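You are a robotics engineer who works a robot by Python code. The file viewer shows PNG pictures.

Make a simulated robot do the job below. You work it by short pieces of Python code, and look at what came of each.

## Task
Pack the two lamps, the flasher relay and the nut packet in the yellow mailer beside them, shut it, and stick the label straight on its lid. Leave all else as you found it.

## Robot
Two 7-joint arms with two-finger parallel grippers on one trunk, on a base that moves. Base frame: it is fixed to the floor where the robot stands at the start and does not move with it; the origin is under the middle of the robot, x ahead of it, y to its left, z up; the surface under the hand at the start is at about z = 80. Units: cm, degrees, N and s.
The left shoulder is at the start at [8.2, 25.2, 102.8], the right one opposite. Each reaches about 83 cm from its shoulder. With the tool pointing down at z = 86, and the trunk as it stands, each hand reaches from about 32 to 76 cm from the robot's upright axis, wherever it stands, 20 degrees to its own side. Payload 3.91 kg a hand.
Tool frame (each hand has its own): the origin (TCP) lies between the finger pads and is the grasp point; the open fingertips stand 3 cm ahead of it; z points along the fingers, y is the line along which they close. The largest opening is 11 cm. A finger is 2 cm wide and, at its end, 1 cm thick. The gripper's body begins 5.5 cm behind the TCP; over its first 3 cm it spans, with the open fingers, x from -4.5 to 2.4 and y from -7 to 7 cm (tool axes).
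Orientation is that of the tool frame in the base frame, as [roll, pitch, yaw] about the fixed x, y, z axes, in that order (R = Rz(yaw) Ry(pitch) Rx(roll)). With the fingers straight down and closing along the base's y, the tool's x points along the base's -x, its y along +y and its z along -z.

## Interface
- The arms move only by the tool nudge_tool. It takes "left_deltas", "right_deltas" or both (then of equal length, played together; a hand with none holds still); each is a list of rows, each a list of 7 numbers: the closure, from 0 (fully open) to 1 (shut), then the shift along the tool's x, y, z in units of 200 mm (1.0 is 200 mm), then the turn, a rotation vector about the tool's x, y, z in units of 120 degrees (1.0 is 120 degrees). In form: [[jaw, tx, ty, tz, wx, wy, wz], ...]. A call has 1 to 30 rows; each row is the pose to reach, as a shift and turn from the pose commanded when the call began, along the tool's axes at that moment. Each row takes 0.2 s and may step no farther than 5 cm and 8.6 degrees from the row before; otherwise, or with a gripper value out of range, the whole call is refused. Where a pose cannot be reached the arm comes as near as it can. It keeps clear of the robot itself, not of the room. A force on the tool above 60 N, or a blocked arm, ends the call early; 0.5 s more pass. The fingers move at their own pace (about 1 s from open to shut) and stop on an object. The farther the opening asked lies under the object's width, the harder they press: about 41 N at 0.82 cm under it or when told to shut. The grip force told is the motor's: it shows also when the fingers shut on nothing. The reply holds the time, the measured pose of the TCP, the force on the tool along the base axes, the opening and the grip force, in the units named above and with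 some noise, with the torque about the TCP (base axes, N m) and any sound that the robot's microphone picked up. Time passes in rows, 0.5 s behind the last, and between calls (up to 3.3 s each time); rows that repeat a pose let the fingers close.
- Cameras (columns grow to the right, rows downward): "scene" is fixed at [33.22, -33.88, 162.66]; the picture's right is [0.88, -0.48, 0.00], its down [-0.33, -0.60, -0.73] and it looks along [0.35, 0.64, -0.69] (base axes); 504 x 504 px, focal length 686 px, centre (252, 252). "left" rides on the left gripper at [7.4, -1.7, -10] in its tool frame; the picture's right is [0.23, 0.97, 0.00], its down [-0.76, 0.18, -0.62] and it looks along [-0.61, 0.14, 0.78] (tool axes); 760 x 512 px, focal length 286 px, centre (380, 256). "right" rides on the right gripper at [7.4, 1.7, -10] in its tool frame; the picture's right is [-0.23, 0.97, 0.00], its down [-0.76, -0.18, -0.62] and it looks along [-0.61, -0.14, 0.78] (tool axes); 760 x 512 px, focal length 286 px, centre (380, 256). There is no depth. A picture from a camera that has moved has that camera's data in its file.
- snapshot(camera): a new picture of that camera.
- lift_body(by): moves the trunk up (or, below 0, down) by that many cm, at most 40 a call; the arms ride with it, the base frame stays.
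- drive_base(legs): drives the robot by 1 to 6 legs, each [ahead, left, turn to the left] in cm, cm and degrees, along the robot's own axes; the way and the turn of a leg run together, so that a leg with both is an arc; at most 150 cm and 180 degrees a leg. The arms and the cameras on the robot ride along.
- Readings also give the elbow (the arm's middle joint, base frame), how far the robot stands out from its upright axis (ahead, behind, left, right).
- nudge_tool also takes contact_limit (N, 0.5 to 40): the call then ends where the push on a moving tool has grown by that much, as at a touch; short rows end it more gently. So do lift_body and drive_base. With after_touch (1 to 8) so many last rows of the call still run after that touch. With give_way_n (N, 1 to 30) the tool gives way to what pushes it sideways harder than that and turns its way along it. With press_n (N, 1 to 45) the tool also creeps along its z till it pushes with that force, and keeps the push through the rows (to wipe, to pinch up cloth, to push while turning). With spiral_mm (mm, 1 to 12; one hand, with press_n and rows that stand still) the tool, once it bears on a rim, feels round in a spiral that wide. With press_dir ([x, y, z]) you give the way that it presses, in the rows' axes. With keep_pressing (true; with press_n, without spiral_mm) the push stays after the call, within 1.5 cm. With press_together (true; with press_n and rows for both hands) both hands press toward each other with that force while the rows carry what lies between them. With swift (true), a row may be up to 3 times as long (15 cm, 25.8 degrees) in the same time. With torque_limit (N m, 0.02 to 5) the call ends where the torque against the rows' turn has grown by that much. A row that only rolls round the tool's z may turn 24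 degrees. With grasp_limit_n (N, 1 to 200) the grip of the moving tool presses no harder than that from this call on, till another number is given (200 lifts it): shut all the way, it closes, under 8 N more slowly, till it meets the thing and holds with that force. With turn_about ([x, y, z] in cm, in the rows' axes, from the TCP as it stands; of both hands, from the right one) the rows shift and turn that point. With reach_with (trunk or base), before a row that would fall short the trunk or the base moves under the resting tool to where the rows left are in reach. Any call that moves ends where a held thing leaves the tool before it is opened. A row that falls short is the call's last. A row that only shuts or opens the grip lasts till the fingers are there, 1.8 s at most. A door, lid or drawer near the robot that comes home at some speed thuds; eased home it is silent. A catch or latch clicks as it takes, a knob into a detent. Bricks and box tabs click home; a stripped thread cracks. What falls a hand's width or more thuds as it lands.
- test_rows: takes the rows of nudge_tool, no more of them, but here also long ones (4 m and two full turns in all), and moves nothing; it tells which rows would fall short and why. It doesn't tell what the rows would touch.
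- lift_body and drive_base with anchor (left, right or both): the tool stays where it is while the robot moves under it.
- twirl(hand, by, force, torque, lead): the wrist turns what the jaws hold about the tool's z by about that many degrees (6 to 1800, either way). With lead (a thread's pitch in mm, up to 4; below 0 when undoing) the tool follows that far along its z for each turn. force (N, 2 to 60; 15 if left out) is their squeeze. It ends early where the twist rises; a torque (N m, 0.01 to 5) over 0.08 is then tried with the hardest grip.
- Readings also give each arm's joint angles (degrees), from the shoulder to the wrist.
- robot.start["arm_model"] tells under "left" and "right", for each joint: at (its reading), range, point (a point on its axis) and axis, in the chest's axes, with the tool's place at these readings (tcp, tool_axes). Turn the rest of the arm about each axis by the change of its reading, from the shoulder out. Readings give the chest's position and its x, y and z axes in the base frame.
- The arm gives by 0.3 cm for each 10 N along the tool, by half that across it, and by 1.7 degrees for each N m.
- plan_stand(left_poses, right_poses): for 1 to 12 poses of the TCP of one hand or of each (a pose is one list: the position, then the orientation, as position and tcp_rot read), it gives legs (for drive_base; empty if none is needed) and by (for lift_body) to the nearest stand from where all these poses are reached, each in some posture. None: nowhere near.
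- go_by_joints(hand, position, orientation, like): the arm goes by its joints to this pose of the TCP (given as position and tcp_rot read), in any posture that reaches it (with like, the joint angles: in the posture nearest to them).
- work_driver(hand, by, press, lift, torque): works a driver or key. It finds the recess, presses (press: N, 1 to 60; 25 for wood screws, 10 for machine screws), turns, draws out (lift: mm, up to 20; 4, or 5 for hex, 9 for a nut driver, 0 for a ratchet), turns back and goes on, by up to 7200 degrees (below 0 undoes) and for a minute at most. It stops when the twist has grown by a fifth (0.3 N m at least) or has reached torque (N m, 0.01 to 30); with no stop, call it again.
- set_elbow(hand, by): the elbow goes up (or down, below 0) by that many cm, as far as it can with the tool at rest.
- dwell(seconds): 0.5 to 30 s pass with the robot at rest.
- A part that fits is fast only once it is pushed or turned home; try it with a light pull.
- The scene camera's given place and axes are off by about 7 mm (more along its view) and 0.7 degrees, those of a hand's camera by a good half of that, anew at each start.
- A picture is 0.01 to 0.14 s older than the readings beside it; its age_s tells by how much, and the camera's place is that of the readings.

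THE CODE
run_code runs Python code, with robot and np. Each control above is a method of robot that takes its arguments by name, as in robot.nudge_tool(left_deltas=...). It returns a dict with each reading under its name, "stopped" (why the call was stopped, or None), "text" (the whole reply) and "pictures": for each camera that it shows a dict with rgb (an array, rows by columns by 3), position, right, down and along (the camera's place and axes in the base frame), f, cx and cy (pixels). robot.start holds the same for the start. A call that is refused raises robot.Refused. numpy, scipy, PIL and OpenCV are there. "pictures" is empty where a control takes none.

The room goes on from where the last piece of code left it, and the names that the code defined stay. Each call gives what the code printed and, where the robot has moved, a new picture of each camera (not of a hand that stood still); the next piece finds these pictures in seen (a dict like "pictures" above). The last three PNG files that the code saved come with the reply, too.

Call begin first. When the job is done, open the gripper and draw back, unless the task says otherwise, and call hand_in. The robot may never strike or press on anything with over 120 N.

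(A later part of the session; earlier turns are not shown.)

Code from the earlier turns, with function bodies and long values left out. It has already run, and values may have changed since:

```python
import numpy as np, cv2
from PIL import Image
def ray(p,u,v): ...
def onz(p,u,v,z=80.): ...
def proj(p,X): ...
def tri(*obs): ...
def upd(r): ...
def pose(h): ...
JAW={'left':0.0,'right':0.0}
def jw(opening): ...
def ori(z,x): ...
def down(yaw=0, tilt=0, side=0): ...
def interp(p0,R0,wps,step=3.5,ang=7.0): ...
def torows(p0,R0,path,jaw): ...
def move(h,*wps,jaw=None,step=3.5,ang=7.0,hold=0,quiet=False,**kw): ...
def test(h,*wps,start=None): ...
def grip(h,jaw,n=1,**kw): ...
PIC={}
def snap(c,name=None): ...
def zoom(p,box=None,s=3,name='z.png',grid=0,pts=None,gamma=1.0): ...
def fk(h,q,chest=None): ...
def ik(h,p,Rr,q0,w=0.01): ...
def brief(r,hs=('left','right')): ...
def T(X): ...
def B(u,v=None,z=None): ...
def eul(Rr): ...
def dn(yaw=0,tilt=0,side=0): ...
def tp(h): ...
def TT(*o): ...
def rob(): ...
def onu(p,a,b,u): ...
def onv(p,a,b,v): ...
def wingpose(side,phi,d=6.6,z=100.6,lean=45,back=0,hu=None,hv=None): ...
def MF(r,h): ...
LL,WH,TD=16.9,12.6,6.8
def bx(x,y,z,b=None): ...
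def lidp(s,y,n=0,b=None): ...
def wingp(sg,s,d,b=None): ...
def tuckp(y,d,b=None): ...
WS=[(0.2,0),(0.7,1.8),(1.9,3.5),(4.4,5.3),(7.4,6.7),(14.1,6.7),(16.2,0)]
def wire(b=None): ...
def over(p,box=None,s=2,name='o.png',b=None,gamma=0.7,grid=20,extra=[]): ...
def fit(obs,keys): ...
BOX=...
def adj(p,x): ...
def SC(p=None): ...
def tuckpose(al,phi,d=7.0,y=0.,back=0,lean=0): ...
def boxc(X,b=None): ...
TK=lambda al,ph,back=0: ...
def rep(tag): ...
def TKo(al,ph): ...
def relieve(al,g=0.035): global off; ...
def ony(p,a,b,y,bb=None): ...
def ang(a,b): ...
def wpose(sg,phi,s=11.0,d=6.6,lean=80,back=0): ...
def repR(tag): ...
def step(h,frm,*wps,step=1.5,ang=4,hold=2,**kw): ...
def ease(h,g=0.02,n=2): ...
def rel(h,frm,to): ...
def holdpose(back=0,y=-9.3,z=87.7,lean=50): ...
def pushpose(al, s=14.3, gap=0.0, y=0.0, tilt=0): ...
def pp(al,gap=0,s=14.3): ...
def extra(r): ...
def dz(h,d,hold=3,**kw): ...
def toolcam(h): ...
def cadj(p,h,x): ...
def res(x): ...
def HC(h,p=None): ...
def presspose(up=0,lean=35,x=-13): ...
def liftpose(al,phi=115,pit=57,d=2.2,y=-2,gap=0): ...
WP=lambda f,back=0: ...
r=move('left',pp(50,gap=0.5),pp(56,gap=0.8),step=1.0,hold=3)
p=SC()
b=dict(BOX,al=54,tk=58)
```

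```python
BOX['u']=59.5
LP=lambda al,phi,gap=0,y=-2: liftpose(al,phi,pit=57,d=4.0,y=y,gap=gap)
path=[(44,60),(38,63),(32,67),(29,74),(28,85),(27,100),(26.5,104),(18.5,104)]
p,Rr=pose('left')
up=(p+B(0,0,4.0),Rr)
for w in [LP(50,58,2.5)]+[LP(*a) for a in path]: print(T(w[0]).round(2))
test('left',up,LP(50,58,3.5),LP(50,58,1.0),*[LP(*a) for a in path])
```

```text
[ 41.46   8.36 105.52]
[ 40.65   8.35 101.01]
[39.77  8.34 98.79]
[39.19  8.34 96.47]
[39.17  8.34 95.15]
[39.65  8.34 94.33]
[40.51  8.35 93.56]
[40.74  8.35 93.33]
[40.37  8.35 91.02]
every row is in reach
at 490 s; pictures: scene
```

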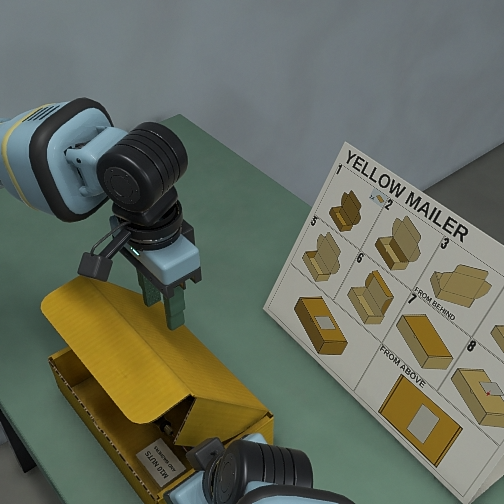

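```python
LP=lambda al,phi,gap=0,y=-2: liftpose(al,phi,pit=57,d=3.7,y=y,gap=gap)
r=move('left',up,LP(50,58,3.5),LP(50,58,0.8),step=2.0,ang=5,hold=3)
print(extra(r))
p=SC()
over(p,(0,240,290,504),3.5,'o.png',b=dict(BOX,al=50,tk=58))
```

```text
left: pos [39.65, 16.13, 103.82] rot [-180.0, 32.9, -168.7] F [-0.4, -1.0, 0.2] T [0.01, 0.0, 0.01] open 3.98 grip 0.0
  {'stopped': None, 't': 493.1, "left joints allow a turn about the tool's z of": [290.0, -70.0]}
  q [118.8, 15.5, -90.1, 125.0, 64.2, -98.7, 107.7] elbow [31.06, 44.97, 120.28]
[]
at 493 s; pictures: scene, left, o.png
```

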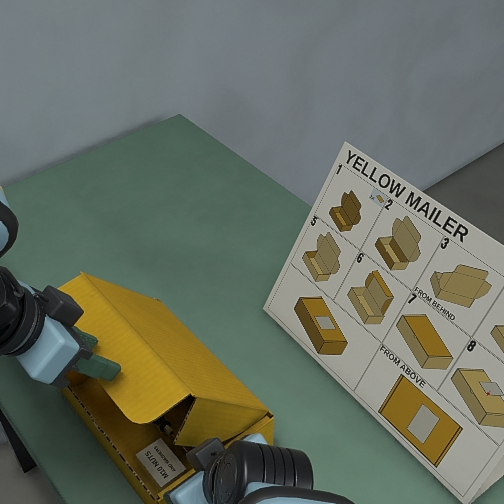

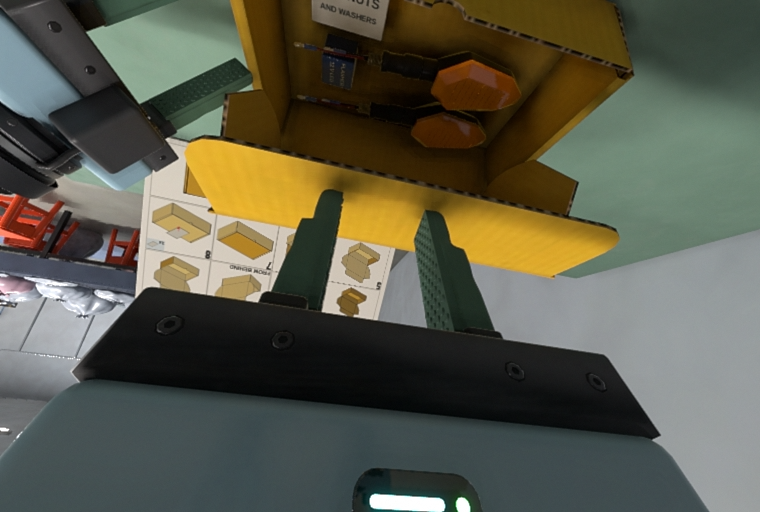

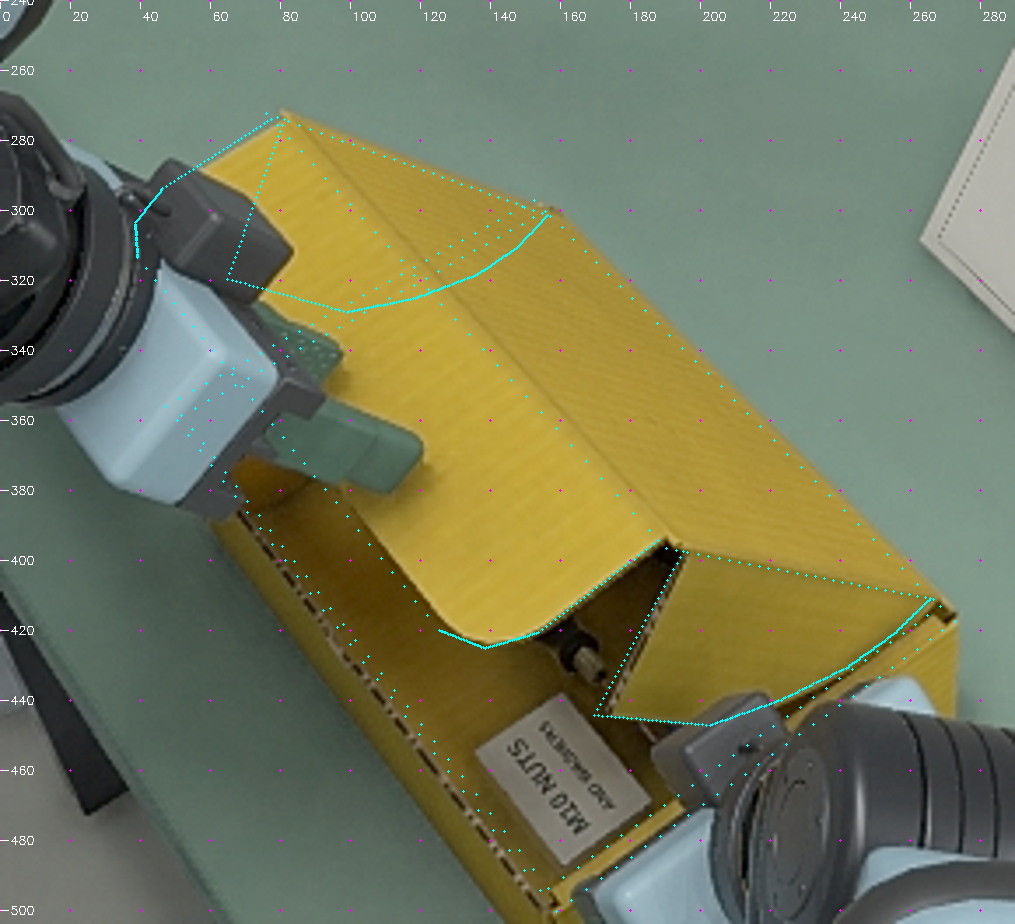

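```python
cur=LP(50,58,0.8)
r=step('left',cur,LP(50,58),LP(44,60),LP(38,63),LP(32,68),step=0.7,hold=3); cur=LP(32,68)
brief(r,('left',)); print(extra(r)); print(T(cur[0]),tp('left'))
p=SC()
over(p,(0,270,290,504),3.5,'o.png',b=dict(BOX,al=32,tk=68))
```

```text
left: pos [37.27, 15.62, 96.62] rot [-179.9, 32.9, -168.7] F [-0.7, -1.0, 0.6] T [-0.04, 0.01, -0.01] open 3.99 grip 0.4
  {'stopped': None, 't': 496.6, "left joints allow a turn about the tool's z of": [280.0, -70.0]}
  q [111.2, 13.5, -98.7, 127.9, 53.4, -97.7, 114.5] elbow [31.38, 44.01, 115.86]
[]
[39.47  8.34 96.59] [39.55  8.29 96.62]
at 497 s; pictures: scene, left, o.png
```

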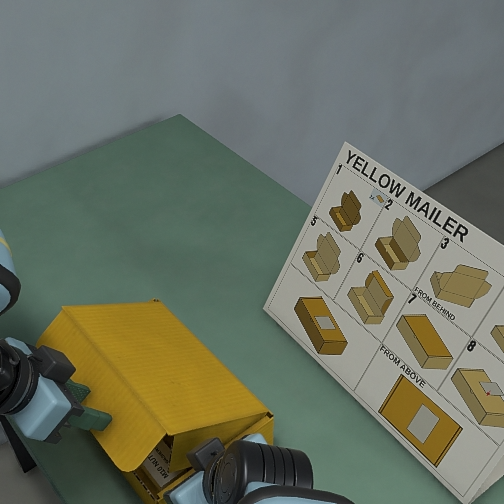

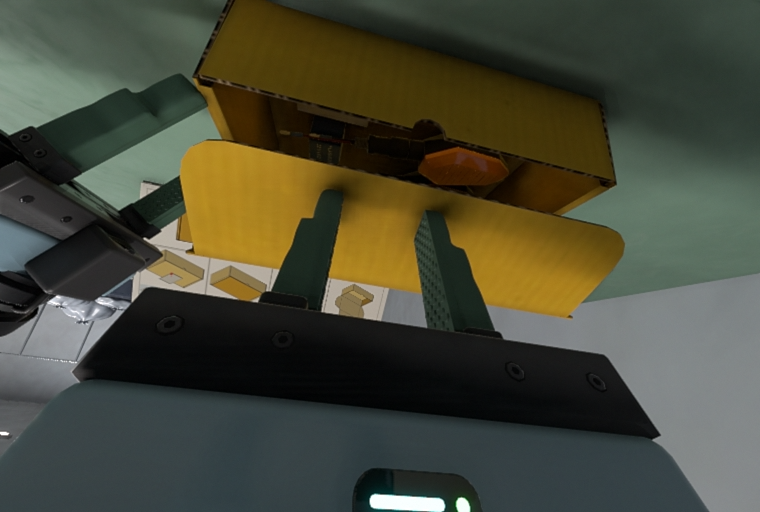

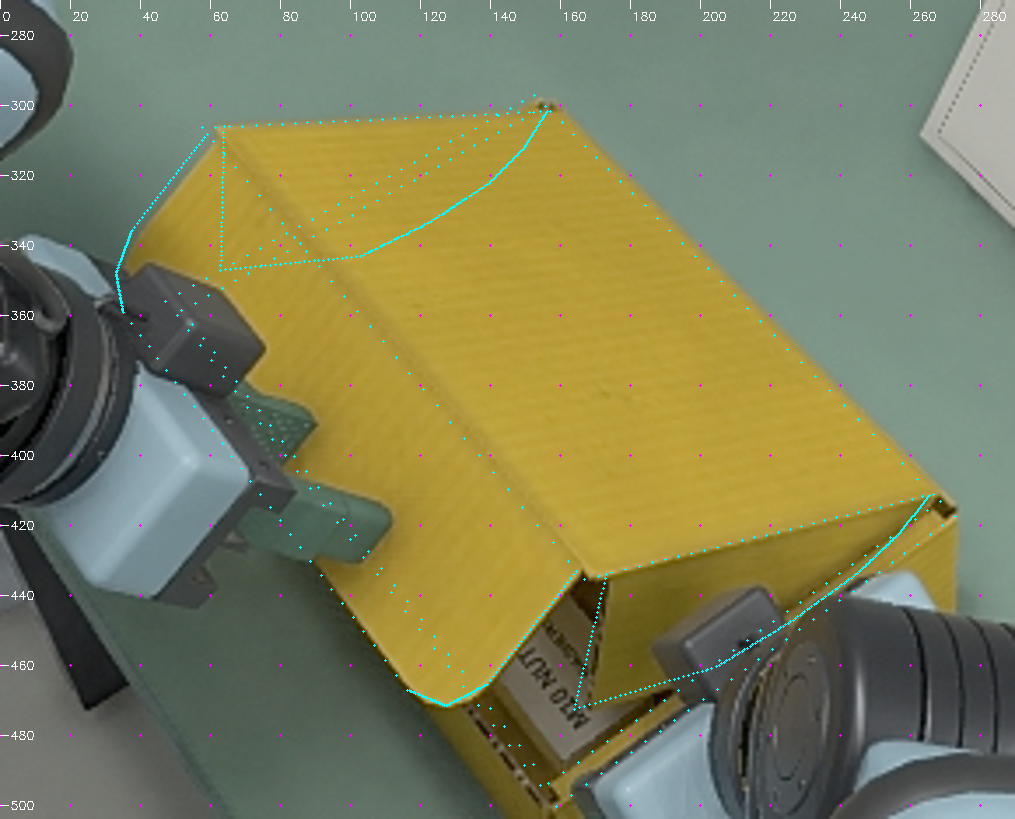

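```python
r=step('left',cur,LP(29,75),LP(28,85),LP(26.5,99),step=0.5,hold=3); cur=LP(26.5,99)
brief(r,('left',)); print(extra(r)); print(T(cur[0]),tp('left'))
p=SC()
b=dict(BOX,al=26.5,tk=99)
over(p,(0,270,290,504),3.5,'o.png',b=b)
over(HC('left'),(120,0,680,330),2,'o2.png',b=b)
print(boxc(tuckp(0,6.8,b)))
```

```text
left: pos [38.24, 15.84, 93.8] rot [-179.9, 32.7, -168.9] F [-4.2, -1.0, 1.1] T [0.0, -0.01, -0.03] open 4.01 grip 0.1
  {'stopped': None, 't': 498.9, "left joints allow a turn about the tool's z of": [220.0, -80.0]}
  q [109.2, 13.7, -102.4, 125.4, 49.4, -94.5, 114.0] elbow [31.46, 44.11, 114.61]
[]
[40.5   8.35 93.72] [40.55  8.32 93.8 ]
[-17.39  -0.    88.72]
at 499 s; pictures: scene, left, o.png, o2.png
```

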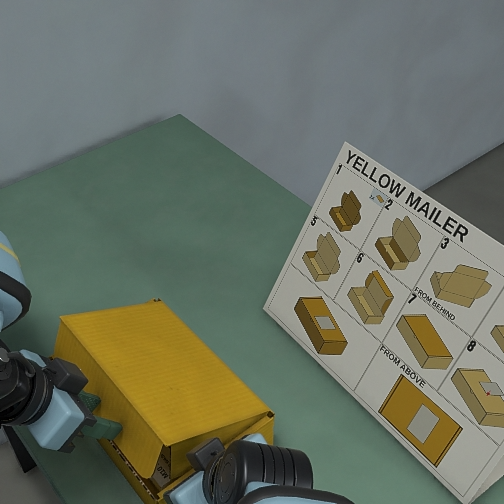

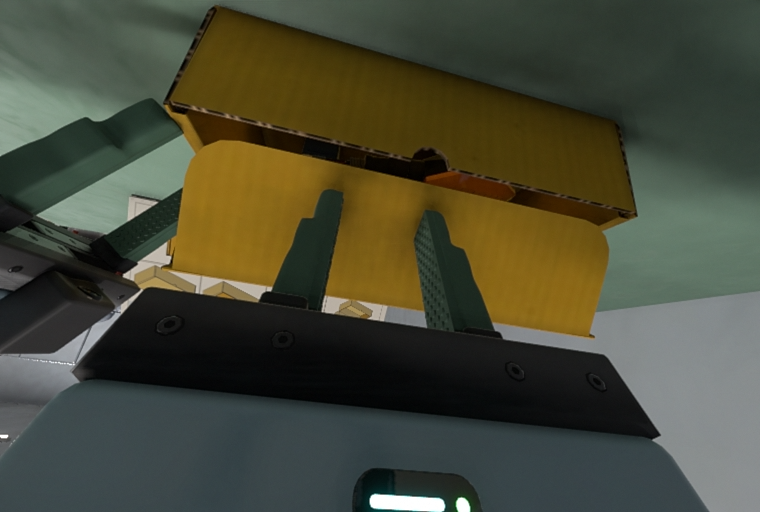

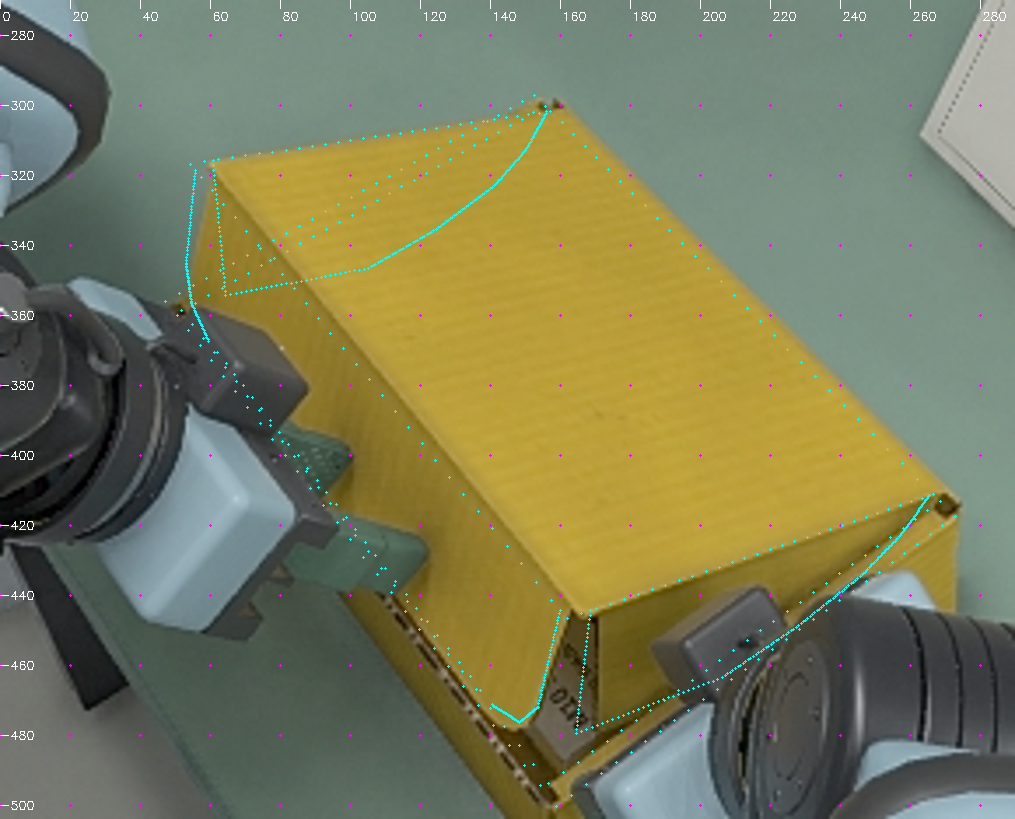

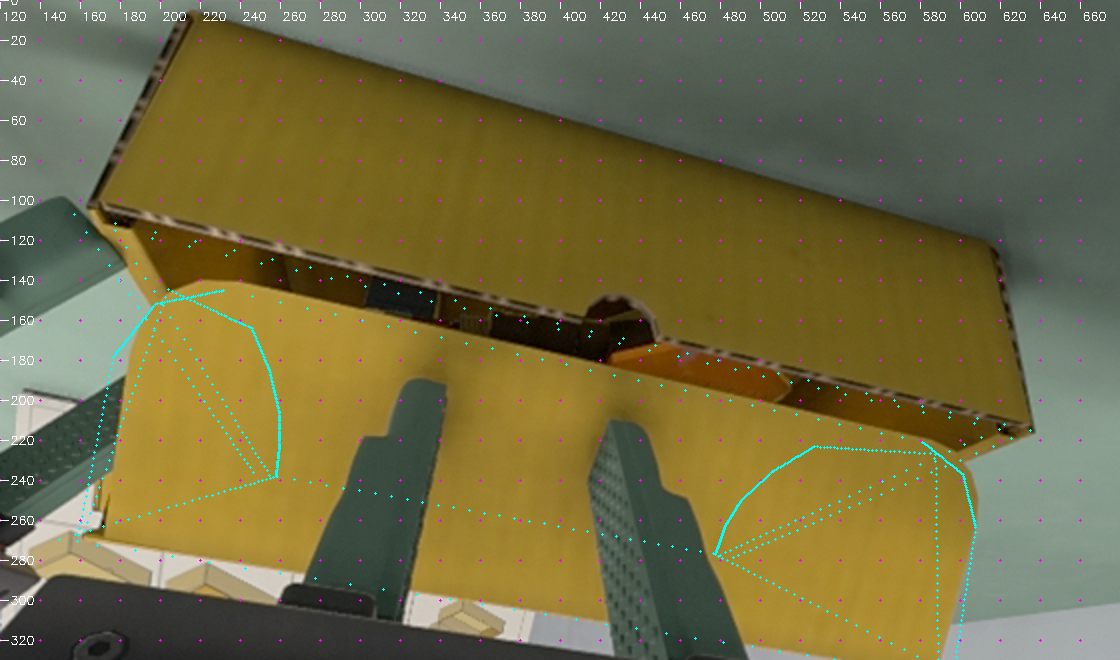

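```python
ps=SC(); pl=HC('left'); PIC['t1s']=ps; PIC['t1l']=pl
zoom(ps,(95,420,185,504),11,'z.png',grid=10,gamma=0.7)
zoom(pl,(150,80,400,200),5,'z2.png',grid=10,gamma=0.6)
```

```text
at 499 s; pictures: z.png, z2.png
```

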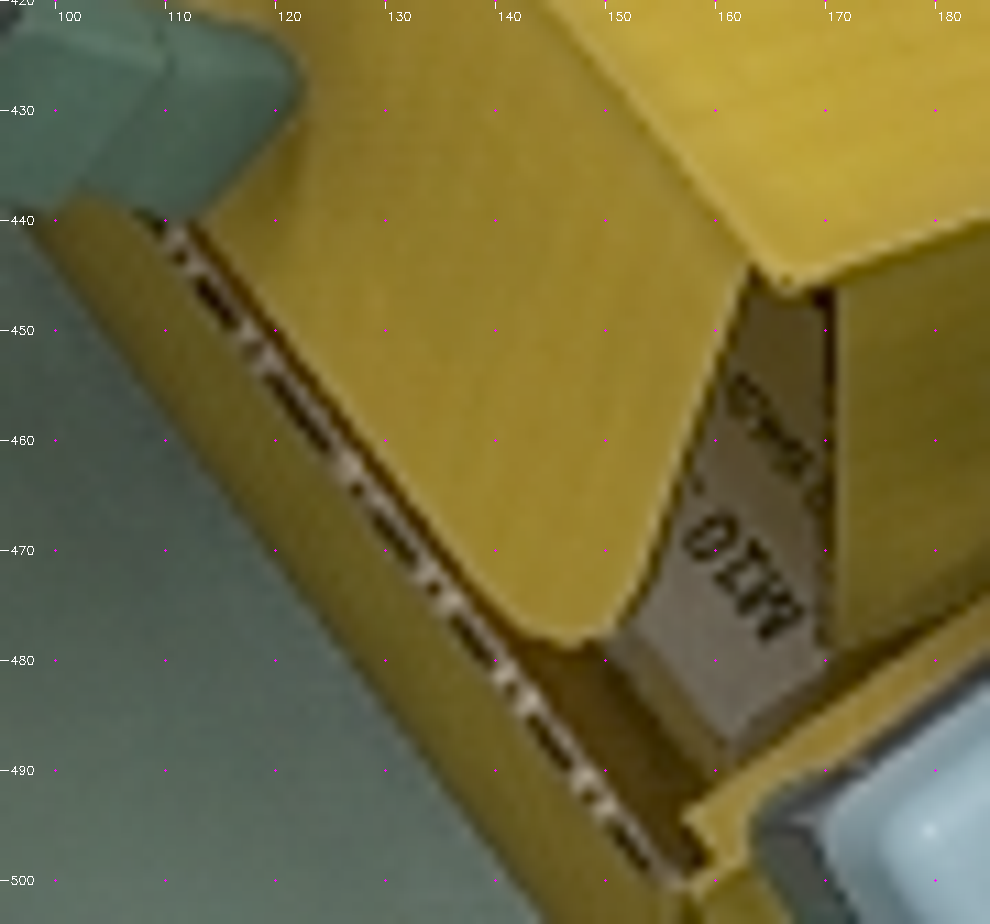

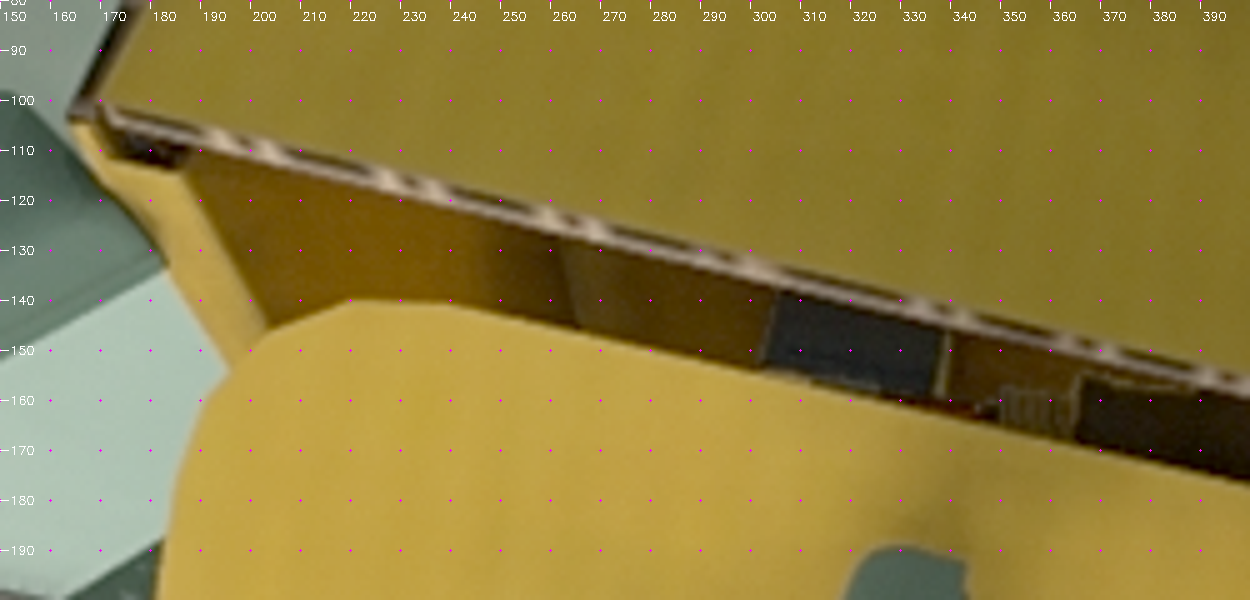

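```python
def edge2(o1,o2):
    # each: (pic,u,v) on a line parallel to box y; intersect in the x-z plane
    L=[]
    for p,a,b_ in (o1,o2):
        o,d=ray(p,a,b_);q=boxc(o);e=boxc(o+d)-q;L.append((q[[0,2]],e[[0,2]]))
    t=np.linalg.solve(np.c_[L[0][1],-L[1][1]],L[1][0]-L[0][0]);return L[0][0]+t[0]*L[0][1]
print('tip',edge2((ps,130,462),(pl,280,149.8)))
print('wall inner',edge2((ps,130,464.7),(pl,280,132.2)))
print('wall outer',edge2((ps,127.2,465),(pl,280,127.8)))
print('crease',edge2((ps,152,431),(pl,280,289)))
```

```text
tip [-17.65  88.55]
wall inner [-17.62  87.47]
wall outer [-17.89  87.42]
crease [-15.06  95.11]
at 499 s; pictures: none, as the robot has not moved
```

```python
for a in [(26,103),(24,105),(22,106),(18.5,104)]: print(a,T(LP(*a)[0]).round(2))
r=step('left',cur,LP(26,103),LP(24,105),LP(21.5,106),step=0.3,hold=3); cur=LP(21.5,106)
brief(r,('left',)); print(extra(r)); print(T(cur[0]),tp('left'))
ps=SC(); pl=HC('left')
zoom(ps,(95,420,185,504),11,'z.png',grid=10,gamma=0.7)
zoom(pl,(130,60,660,300),2.3,'z2.png',grid=20,gamma=0.6)
```

```text
(26, 103) [40.71  8.35 93.5 ]
(24, 105) [40.71  8.35 92.9 ]
(22, 106) [40.66  8.35 92.31]
(18.5, 104) [40.4   8.35 91.32]
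 left: pos [38.29, 15.76, 92.07] rot [-179.9, 32.9, -168.8] F [-3.5, -0.4, 1.4] T [-0.04, 0.03, -0.04] open 4.01 grip 0.1
  {'stopped': None, 't': 501.2, "left joints allow a turn about the tool's z of": [200.0, -90.0]}
  q [107.5, 13.5, -104.0, 124.5, 46.9, -93.8, 114.3] elbow [31.36, 44.24, 113.76]
[]
[40.64  8.35 92.17] [40.58  8.24 92.07]
at 501 s; pictures: scene, left, z.png, z2.png
```

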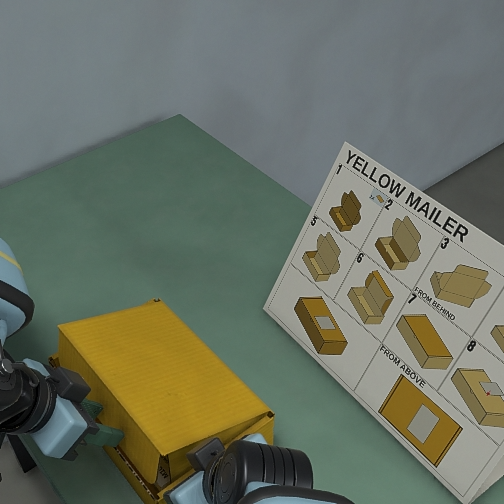

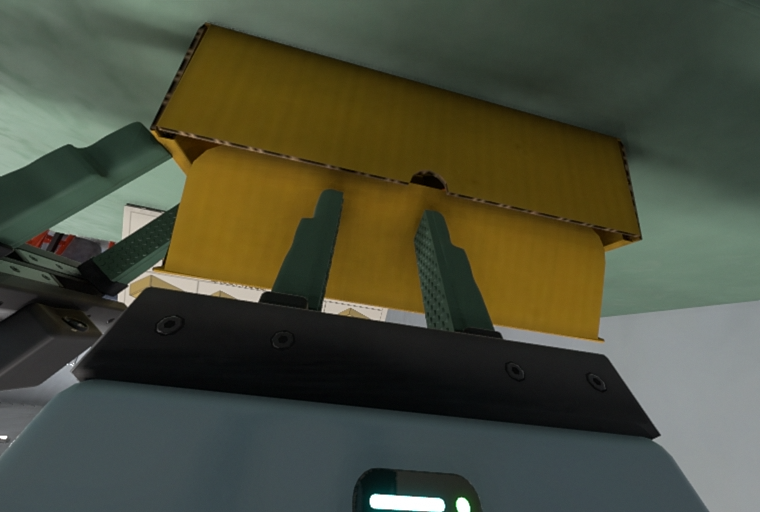

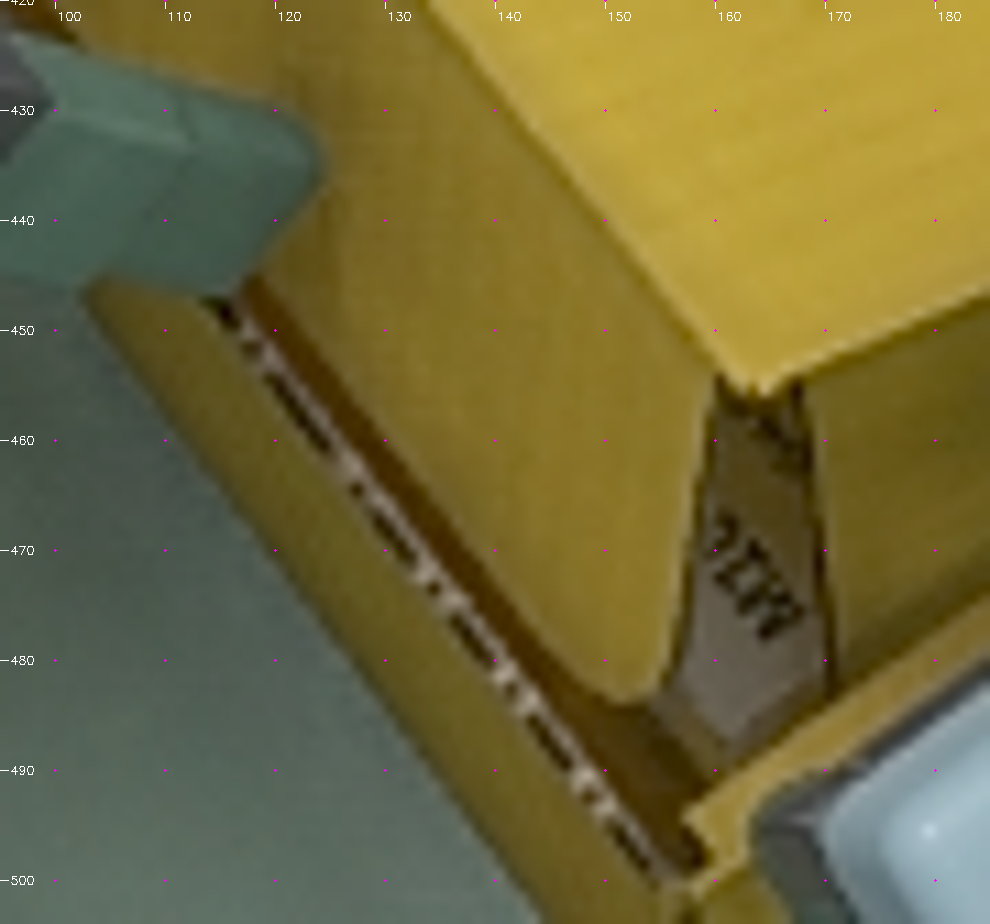

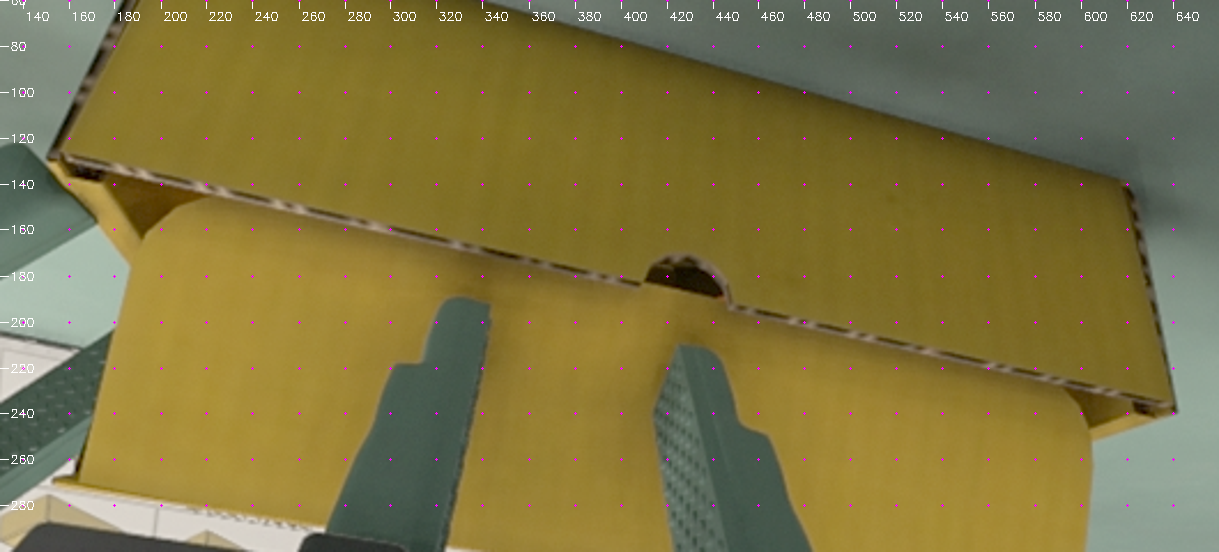

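```python
g=(cur[0]+B(-0.3,0,-1.35),cur[1])
r=step('left',cur,g,step=0.3,hold=3); cur=g
brief(r,('left',)); print(extra(r)); print(T(cur[0]),tp('left'))
ps=SC(); pl=HC('left')
zoom(ps,(95,420,185,504),11,'z.png',grid=10,gamma=0.7)
zoom(pl,(130,80,660,340),2.3,'z2.png',grid=20,gamma=0.6)
```

```text
left: pos [38.01, 15.63, 90.65] rot [-180.0, 32.8, -168.8] F [-2.4, -0.6, 1.6] T [-0.07, 0.02, -0.06] open 4.01 grip 0.1
  {'stopped': None, 't': 502.9, "left joints allow a turn about the tool's z of": [180.0, -90.0]}
  q [105.9, 13.2, -105.4, 123.8, 44.9, -93.4, 114.8] elbow [31.28, 43.53, 112.92]
[]
[40.34  8.35 90.82] [40.28  8.16 90.65]
at 503 s; pictures: scene, left, z.png, z2.png
```

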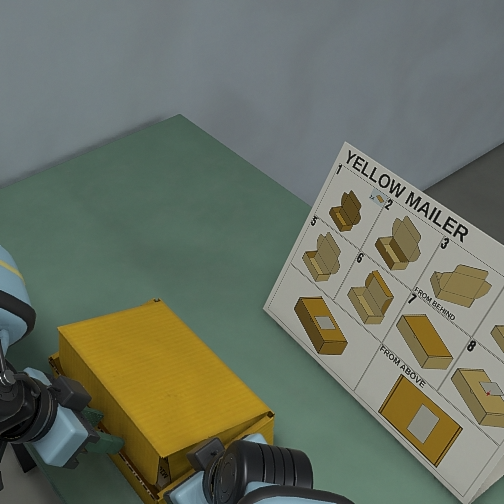

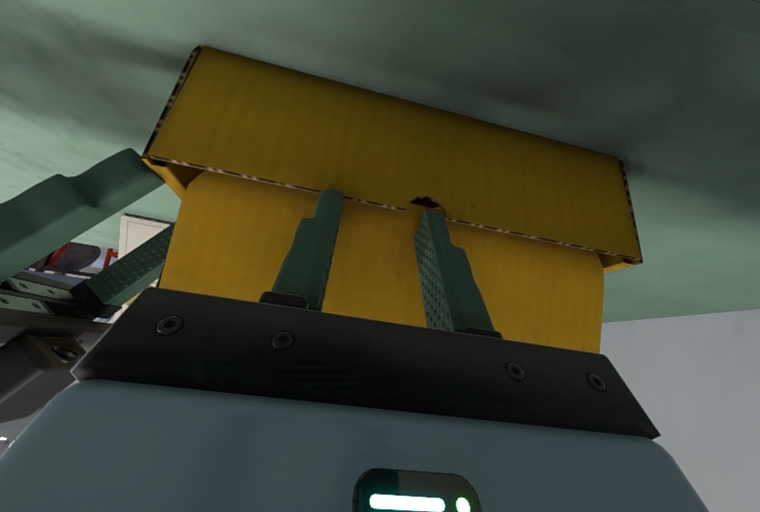

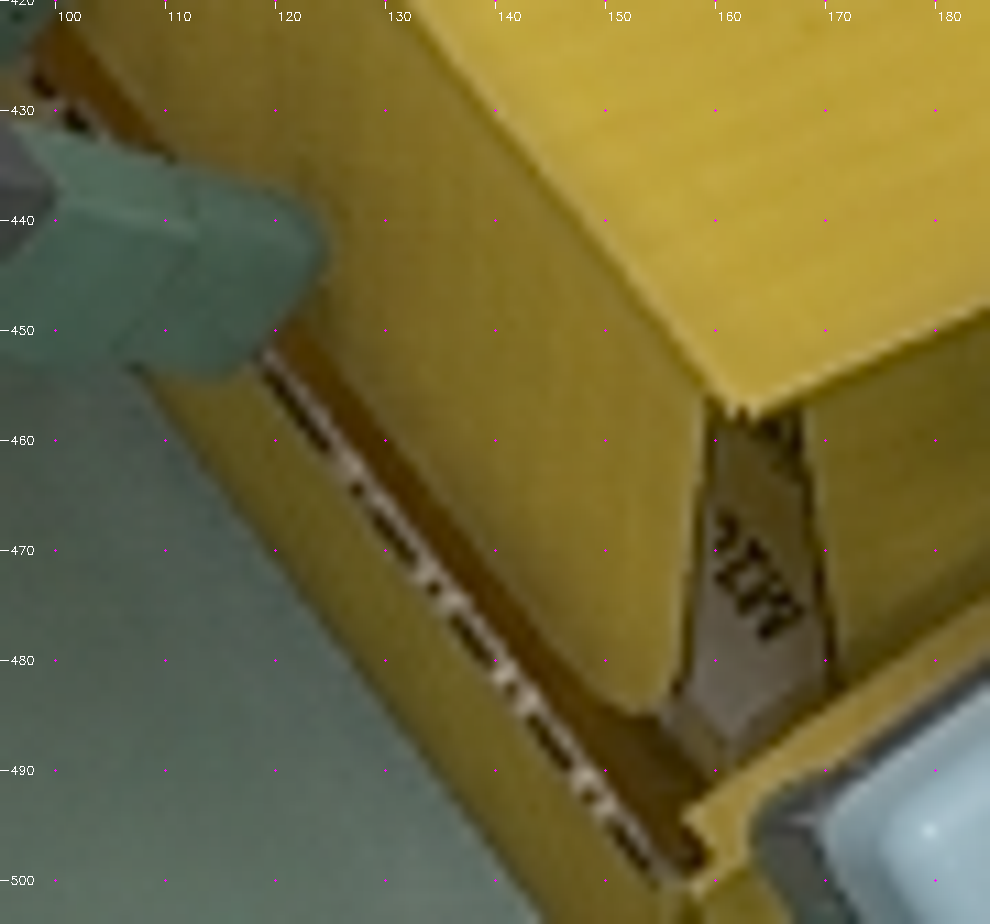

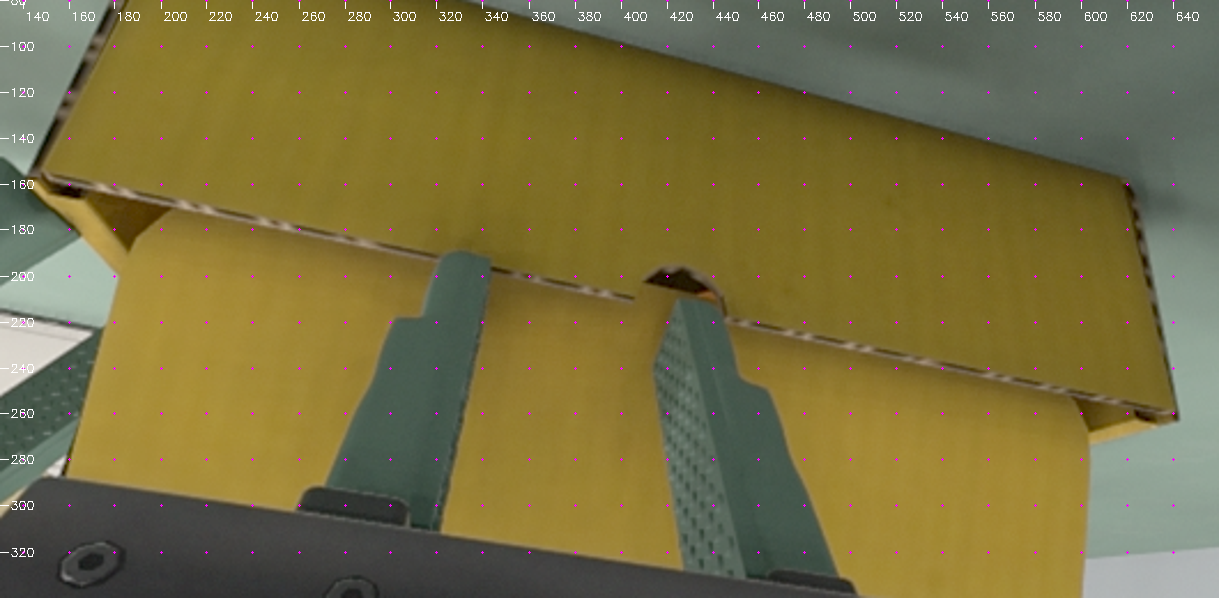

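```python
p,Rr=pose('right'); print(eul(Rr) if 'eul' in globals() else None, T(p))
RR=dn(90+BOX['yaw'],35)
w1=(B(46.5,-5.9,91.2),RR); w2=(B(50,-5.9,97.5),RR); w3=(B(50,-1.0,97.3),RR); w4=(B(50,-1.0,90.7),RR)
test('right',w1,w2,w3,w4)
```

```text
[-179.59999999999997, 35.79999999999999, -78.49999999999999] [46.55 -5.25 89.77]
every row is in reach
at 503 s; pictures: scene
```

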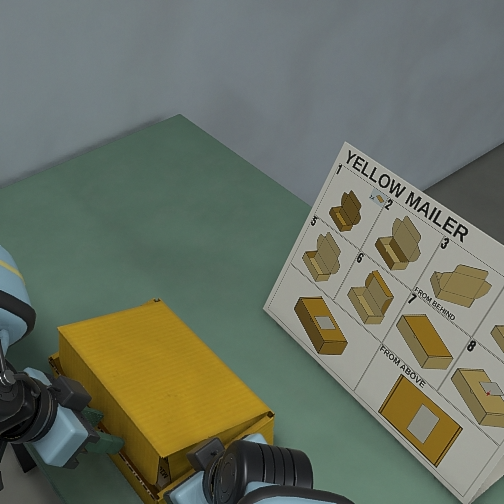

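```python
r=move('right',w1,step=0.5,hold=1,quiet=True)
r=move('right',w2,w3,step=2.0,hold=3)
brief(r,('left',)); print(extra(r))
ps=SC()
over(ps,(0,270,290,504),3.5,'o.png',b=dict(BOX,al=20.5,tk=103))
```

```text
right: pos [49.22, 8.5, 97.37] rot [-179.7, 34.8, -78.3] F [-0.1, 0.2, -0.5] T [0.03, -0.02, -0.01] open 5.98 grip 0.0
  {'stopped': None, 't': 506.1, "right joints allow a turn about the tool's z of": [240.0, -140.0]}
  q [121.2, 39.1, -109.6, 103.4, 115.1, -45.2, -39.0] elbow [40.31, -30.02, 120.99]
 left: pos [38.18, 15.61, 90.67] rot [-179.9, 32.9, -168.7] F [-1.1, -0.1, 0.4] T [-0.01, 0.02, 0.0] open 4.01 grip 0.0
  {'stopped': None, 't': 506.1, "right joints allow a turn about the tool's z of": [240.0, -140.0]}
  q [106.3, 13.0, -106.0, 123.6, 45.0, -92.8, 115.3] elbow [31.37, 43.6, 113.34]
[]
at 506 s; pictures: scene, right, o.png
```

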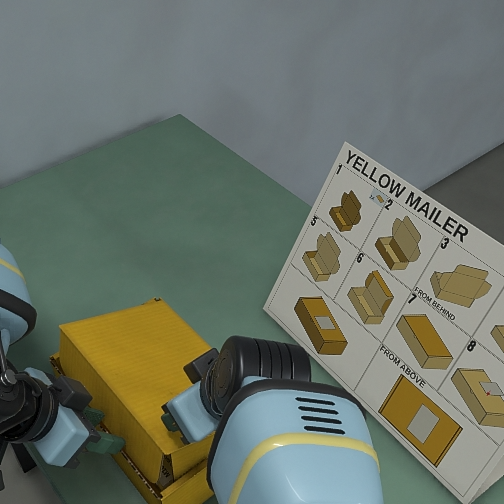

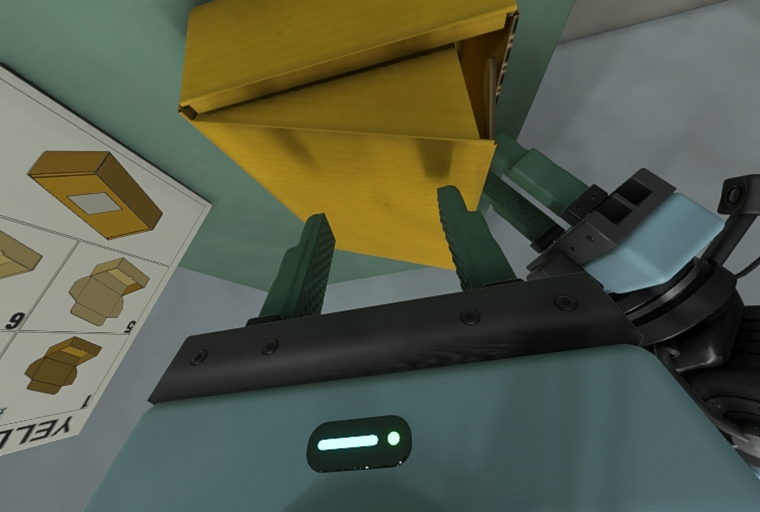

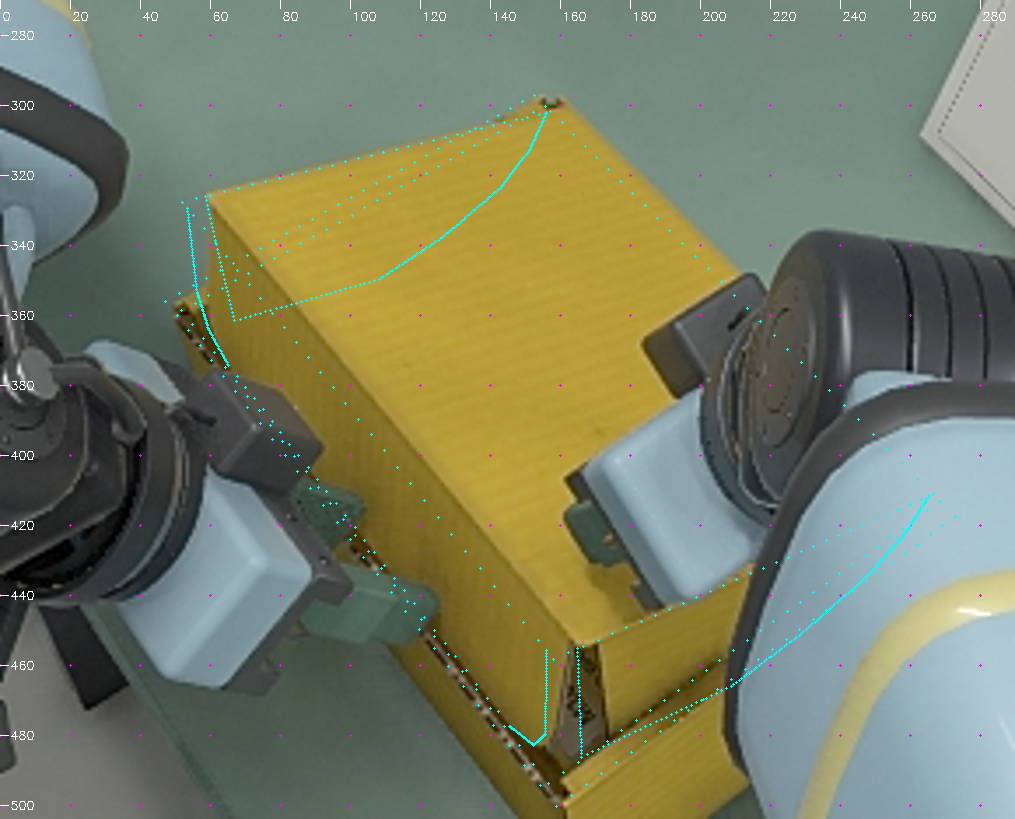

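```python
cr=(B(50,-1.0,94.9),RR)
r=step('right',pose('right'),cr,step=0.4,hold=2)
brief(r,('right','left')); print(extra(r))
p,Rr=pose('left')
g=(p+B(-2.0,0,0.6),Rr)
r=step('left',(p,Rr),(p+B(-0.8,0,0.1),Rr),g,step=0.3,hold=3)
brief(r,('right','left')); print(extra(r))
snap('right','rr')
Image.fromarray(PIC['rr']['rgb']).save('z.png')
```

```text
right: pos [49.4, 8.69, 94.88] rot [179.5, 35.1, -78.7] F [0.4, 0.0, 1.9] T [0.0, 0.13, 0.02] open 5.97 grip 0.7
 left: pos [38.07, 15.76, 90.67] rot [180.0, 32.8, -168.6] F [-0.2, 0.3, -0.8] T [0.03, 0.01, -0.01] open 4.01 grip 0.0
  {'stopped': None, 't': 508.0, "right joints allow a turn about the tool's z of": [240.0, -130.0]}
  q [117.9, 38.5, -109.7, 101.9, 114.1, -43.8, -40.4] elbow [40.49, -29.45, 119.32]
  q [106.3, 13.0, -106.1, 123.5, 45.0, -92.8, 115.3] elbow [31.33, 43.84, 113.24]
[]
 right: pos [49.43, 8.7, 94.88] rot [179.5, 35.1, -78.6] F [-0.4, -0.3, 1.2] T [-0.02, 0.1, 0.0] open 5.97 grip 0.4
 left: pos [36.08, 15.48, 91.2] rot [180.0, 32.8, -168.6] F [0.2, -0.3, -0.3] T [-0.05, 0.01, 0.02] open 4.01 grip 0.0
  {'stopped': None, 't': 510.3, "left joints allow a turn about the tool's z of": [180.0, -80.0]}
  q [117.9, 38.5, -109.7, 101.9, 114.0, -43.8, -40.4] elbow [40.49, -29.45, 119.32]
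  q [106.0, 12.3, -105.4, 127.0, 45.4, -96.1, 117.8] elbow [31.6, 43.31, 112.9]
[]
at 510 s; pictures: scene, right, left, z.png
```

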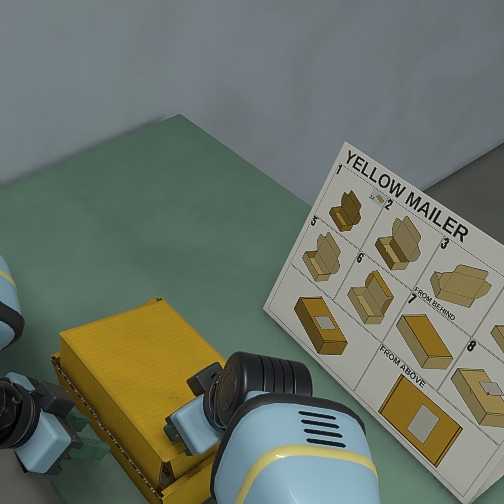

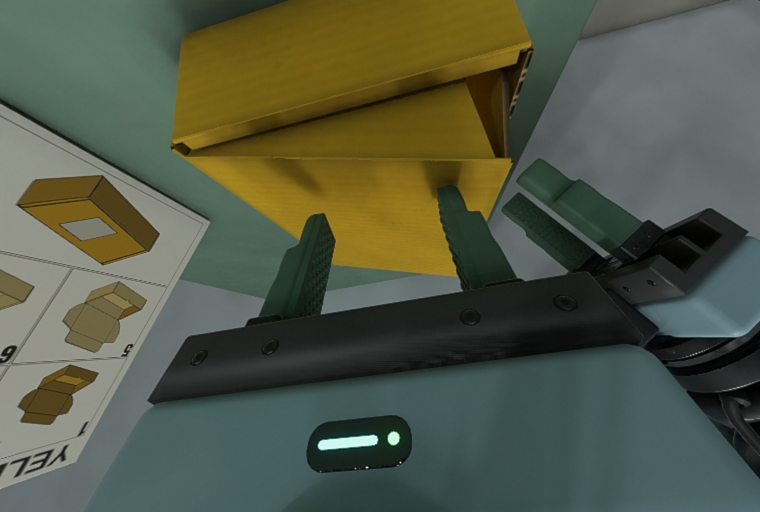

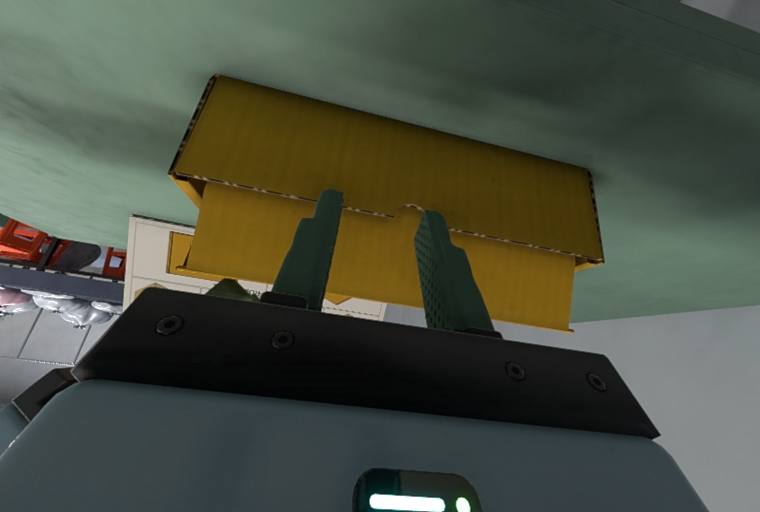

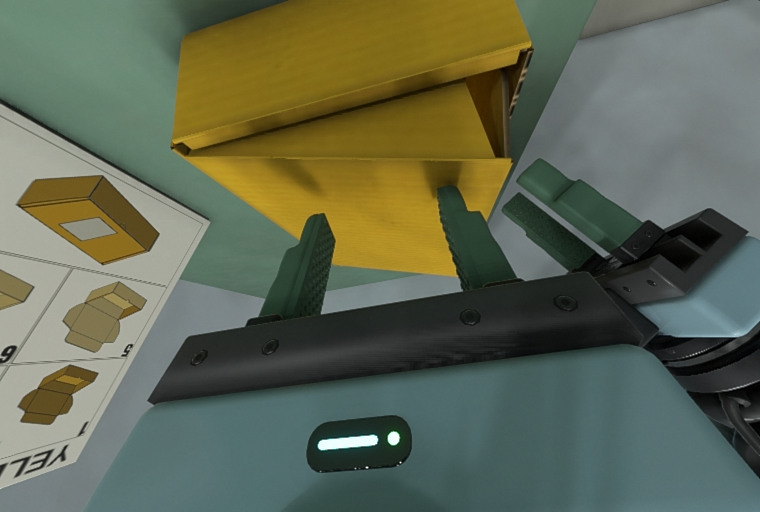

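```python
c2=(B(49.7,-1.0,92.2),RR)
r=step('right',cr,c2,step=0.4,hold=3,contact_limit=8); cr=c2
brief(r,('right',)); print(extra(r)); print(tp('right'))
pl=HC('left')
zoom(pl,(130,60,660,340),2.3,'z2.png',grid=20,gamma=0.6)
```

```text
right: pos [49.13, 8.54, 92.14] rot [179.6, 35.2, -78.7] F [-0.3, 0.2, 1.5] T [0.02, 0.07, 0.0] open 5.98 grip 0.3
  {'stopped': None, 't': 512.5, "right joints allow a turn about the tool's z of": [250.0, -130.0]}
  q [116.5, 38.0, -111.8, 101.7, 112.9, -40.9, -41.1] elbow [40.6, -29.39, 118.34]
[]
[49.86 -0.9  92.14]
at 513 s; pictures: scene, right, z2.png
```

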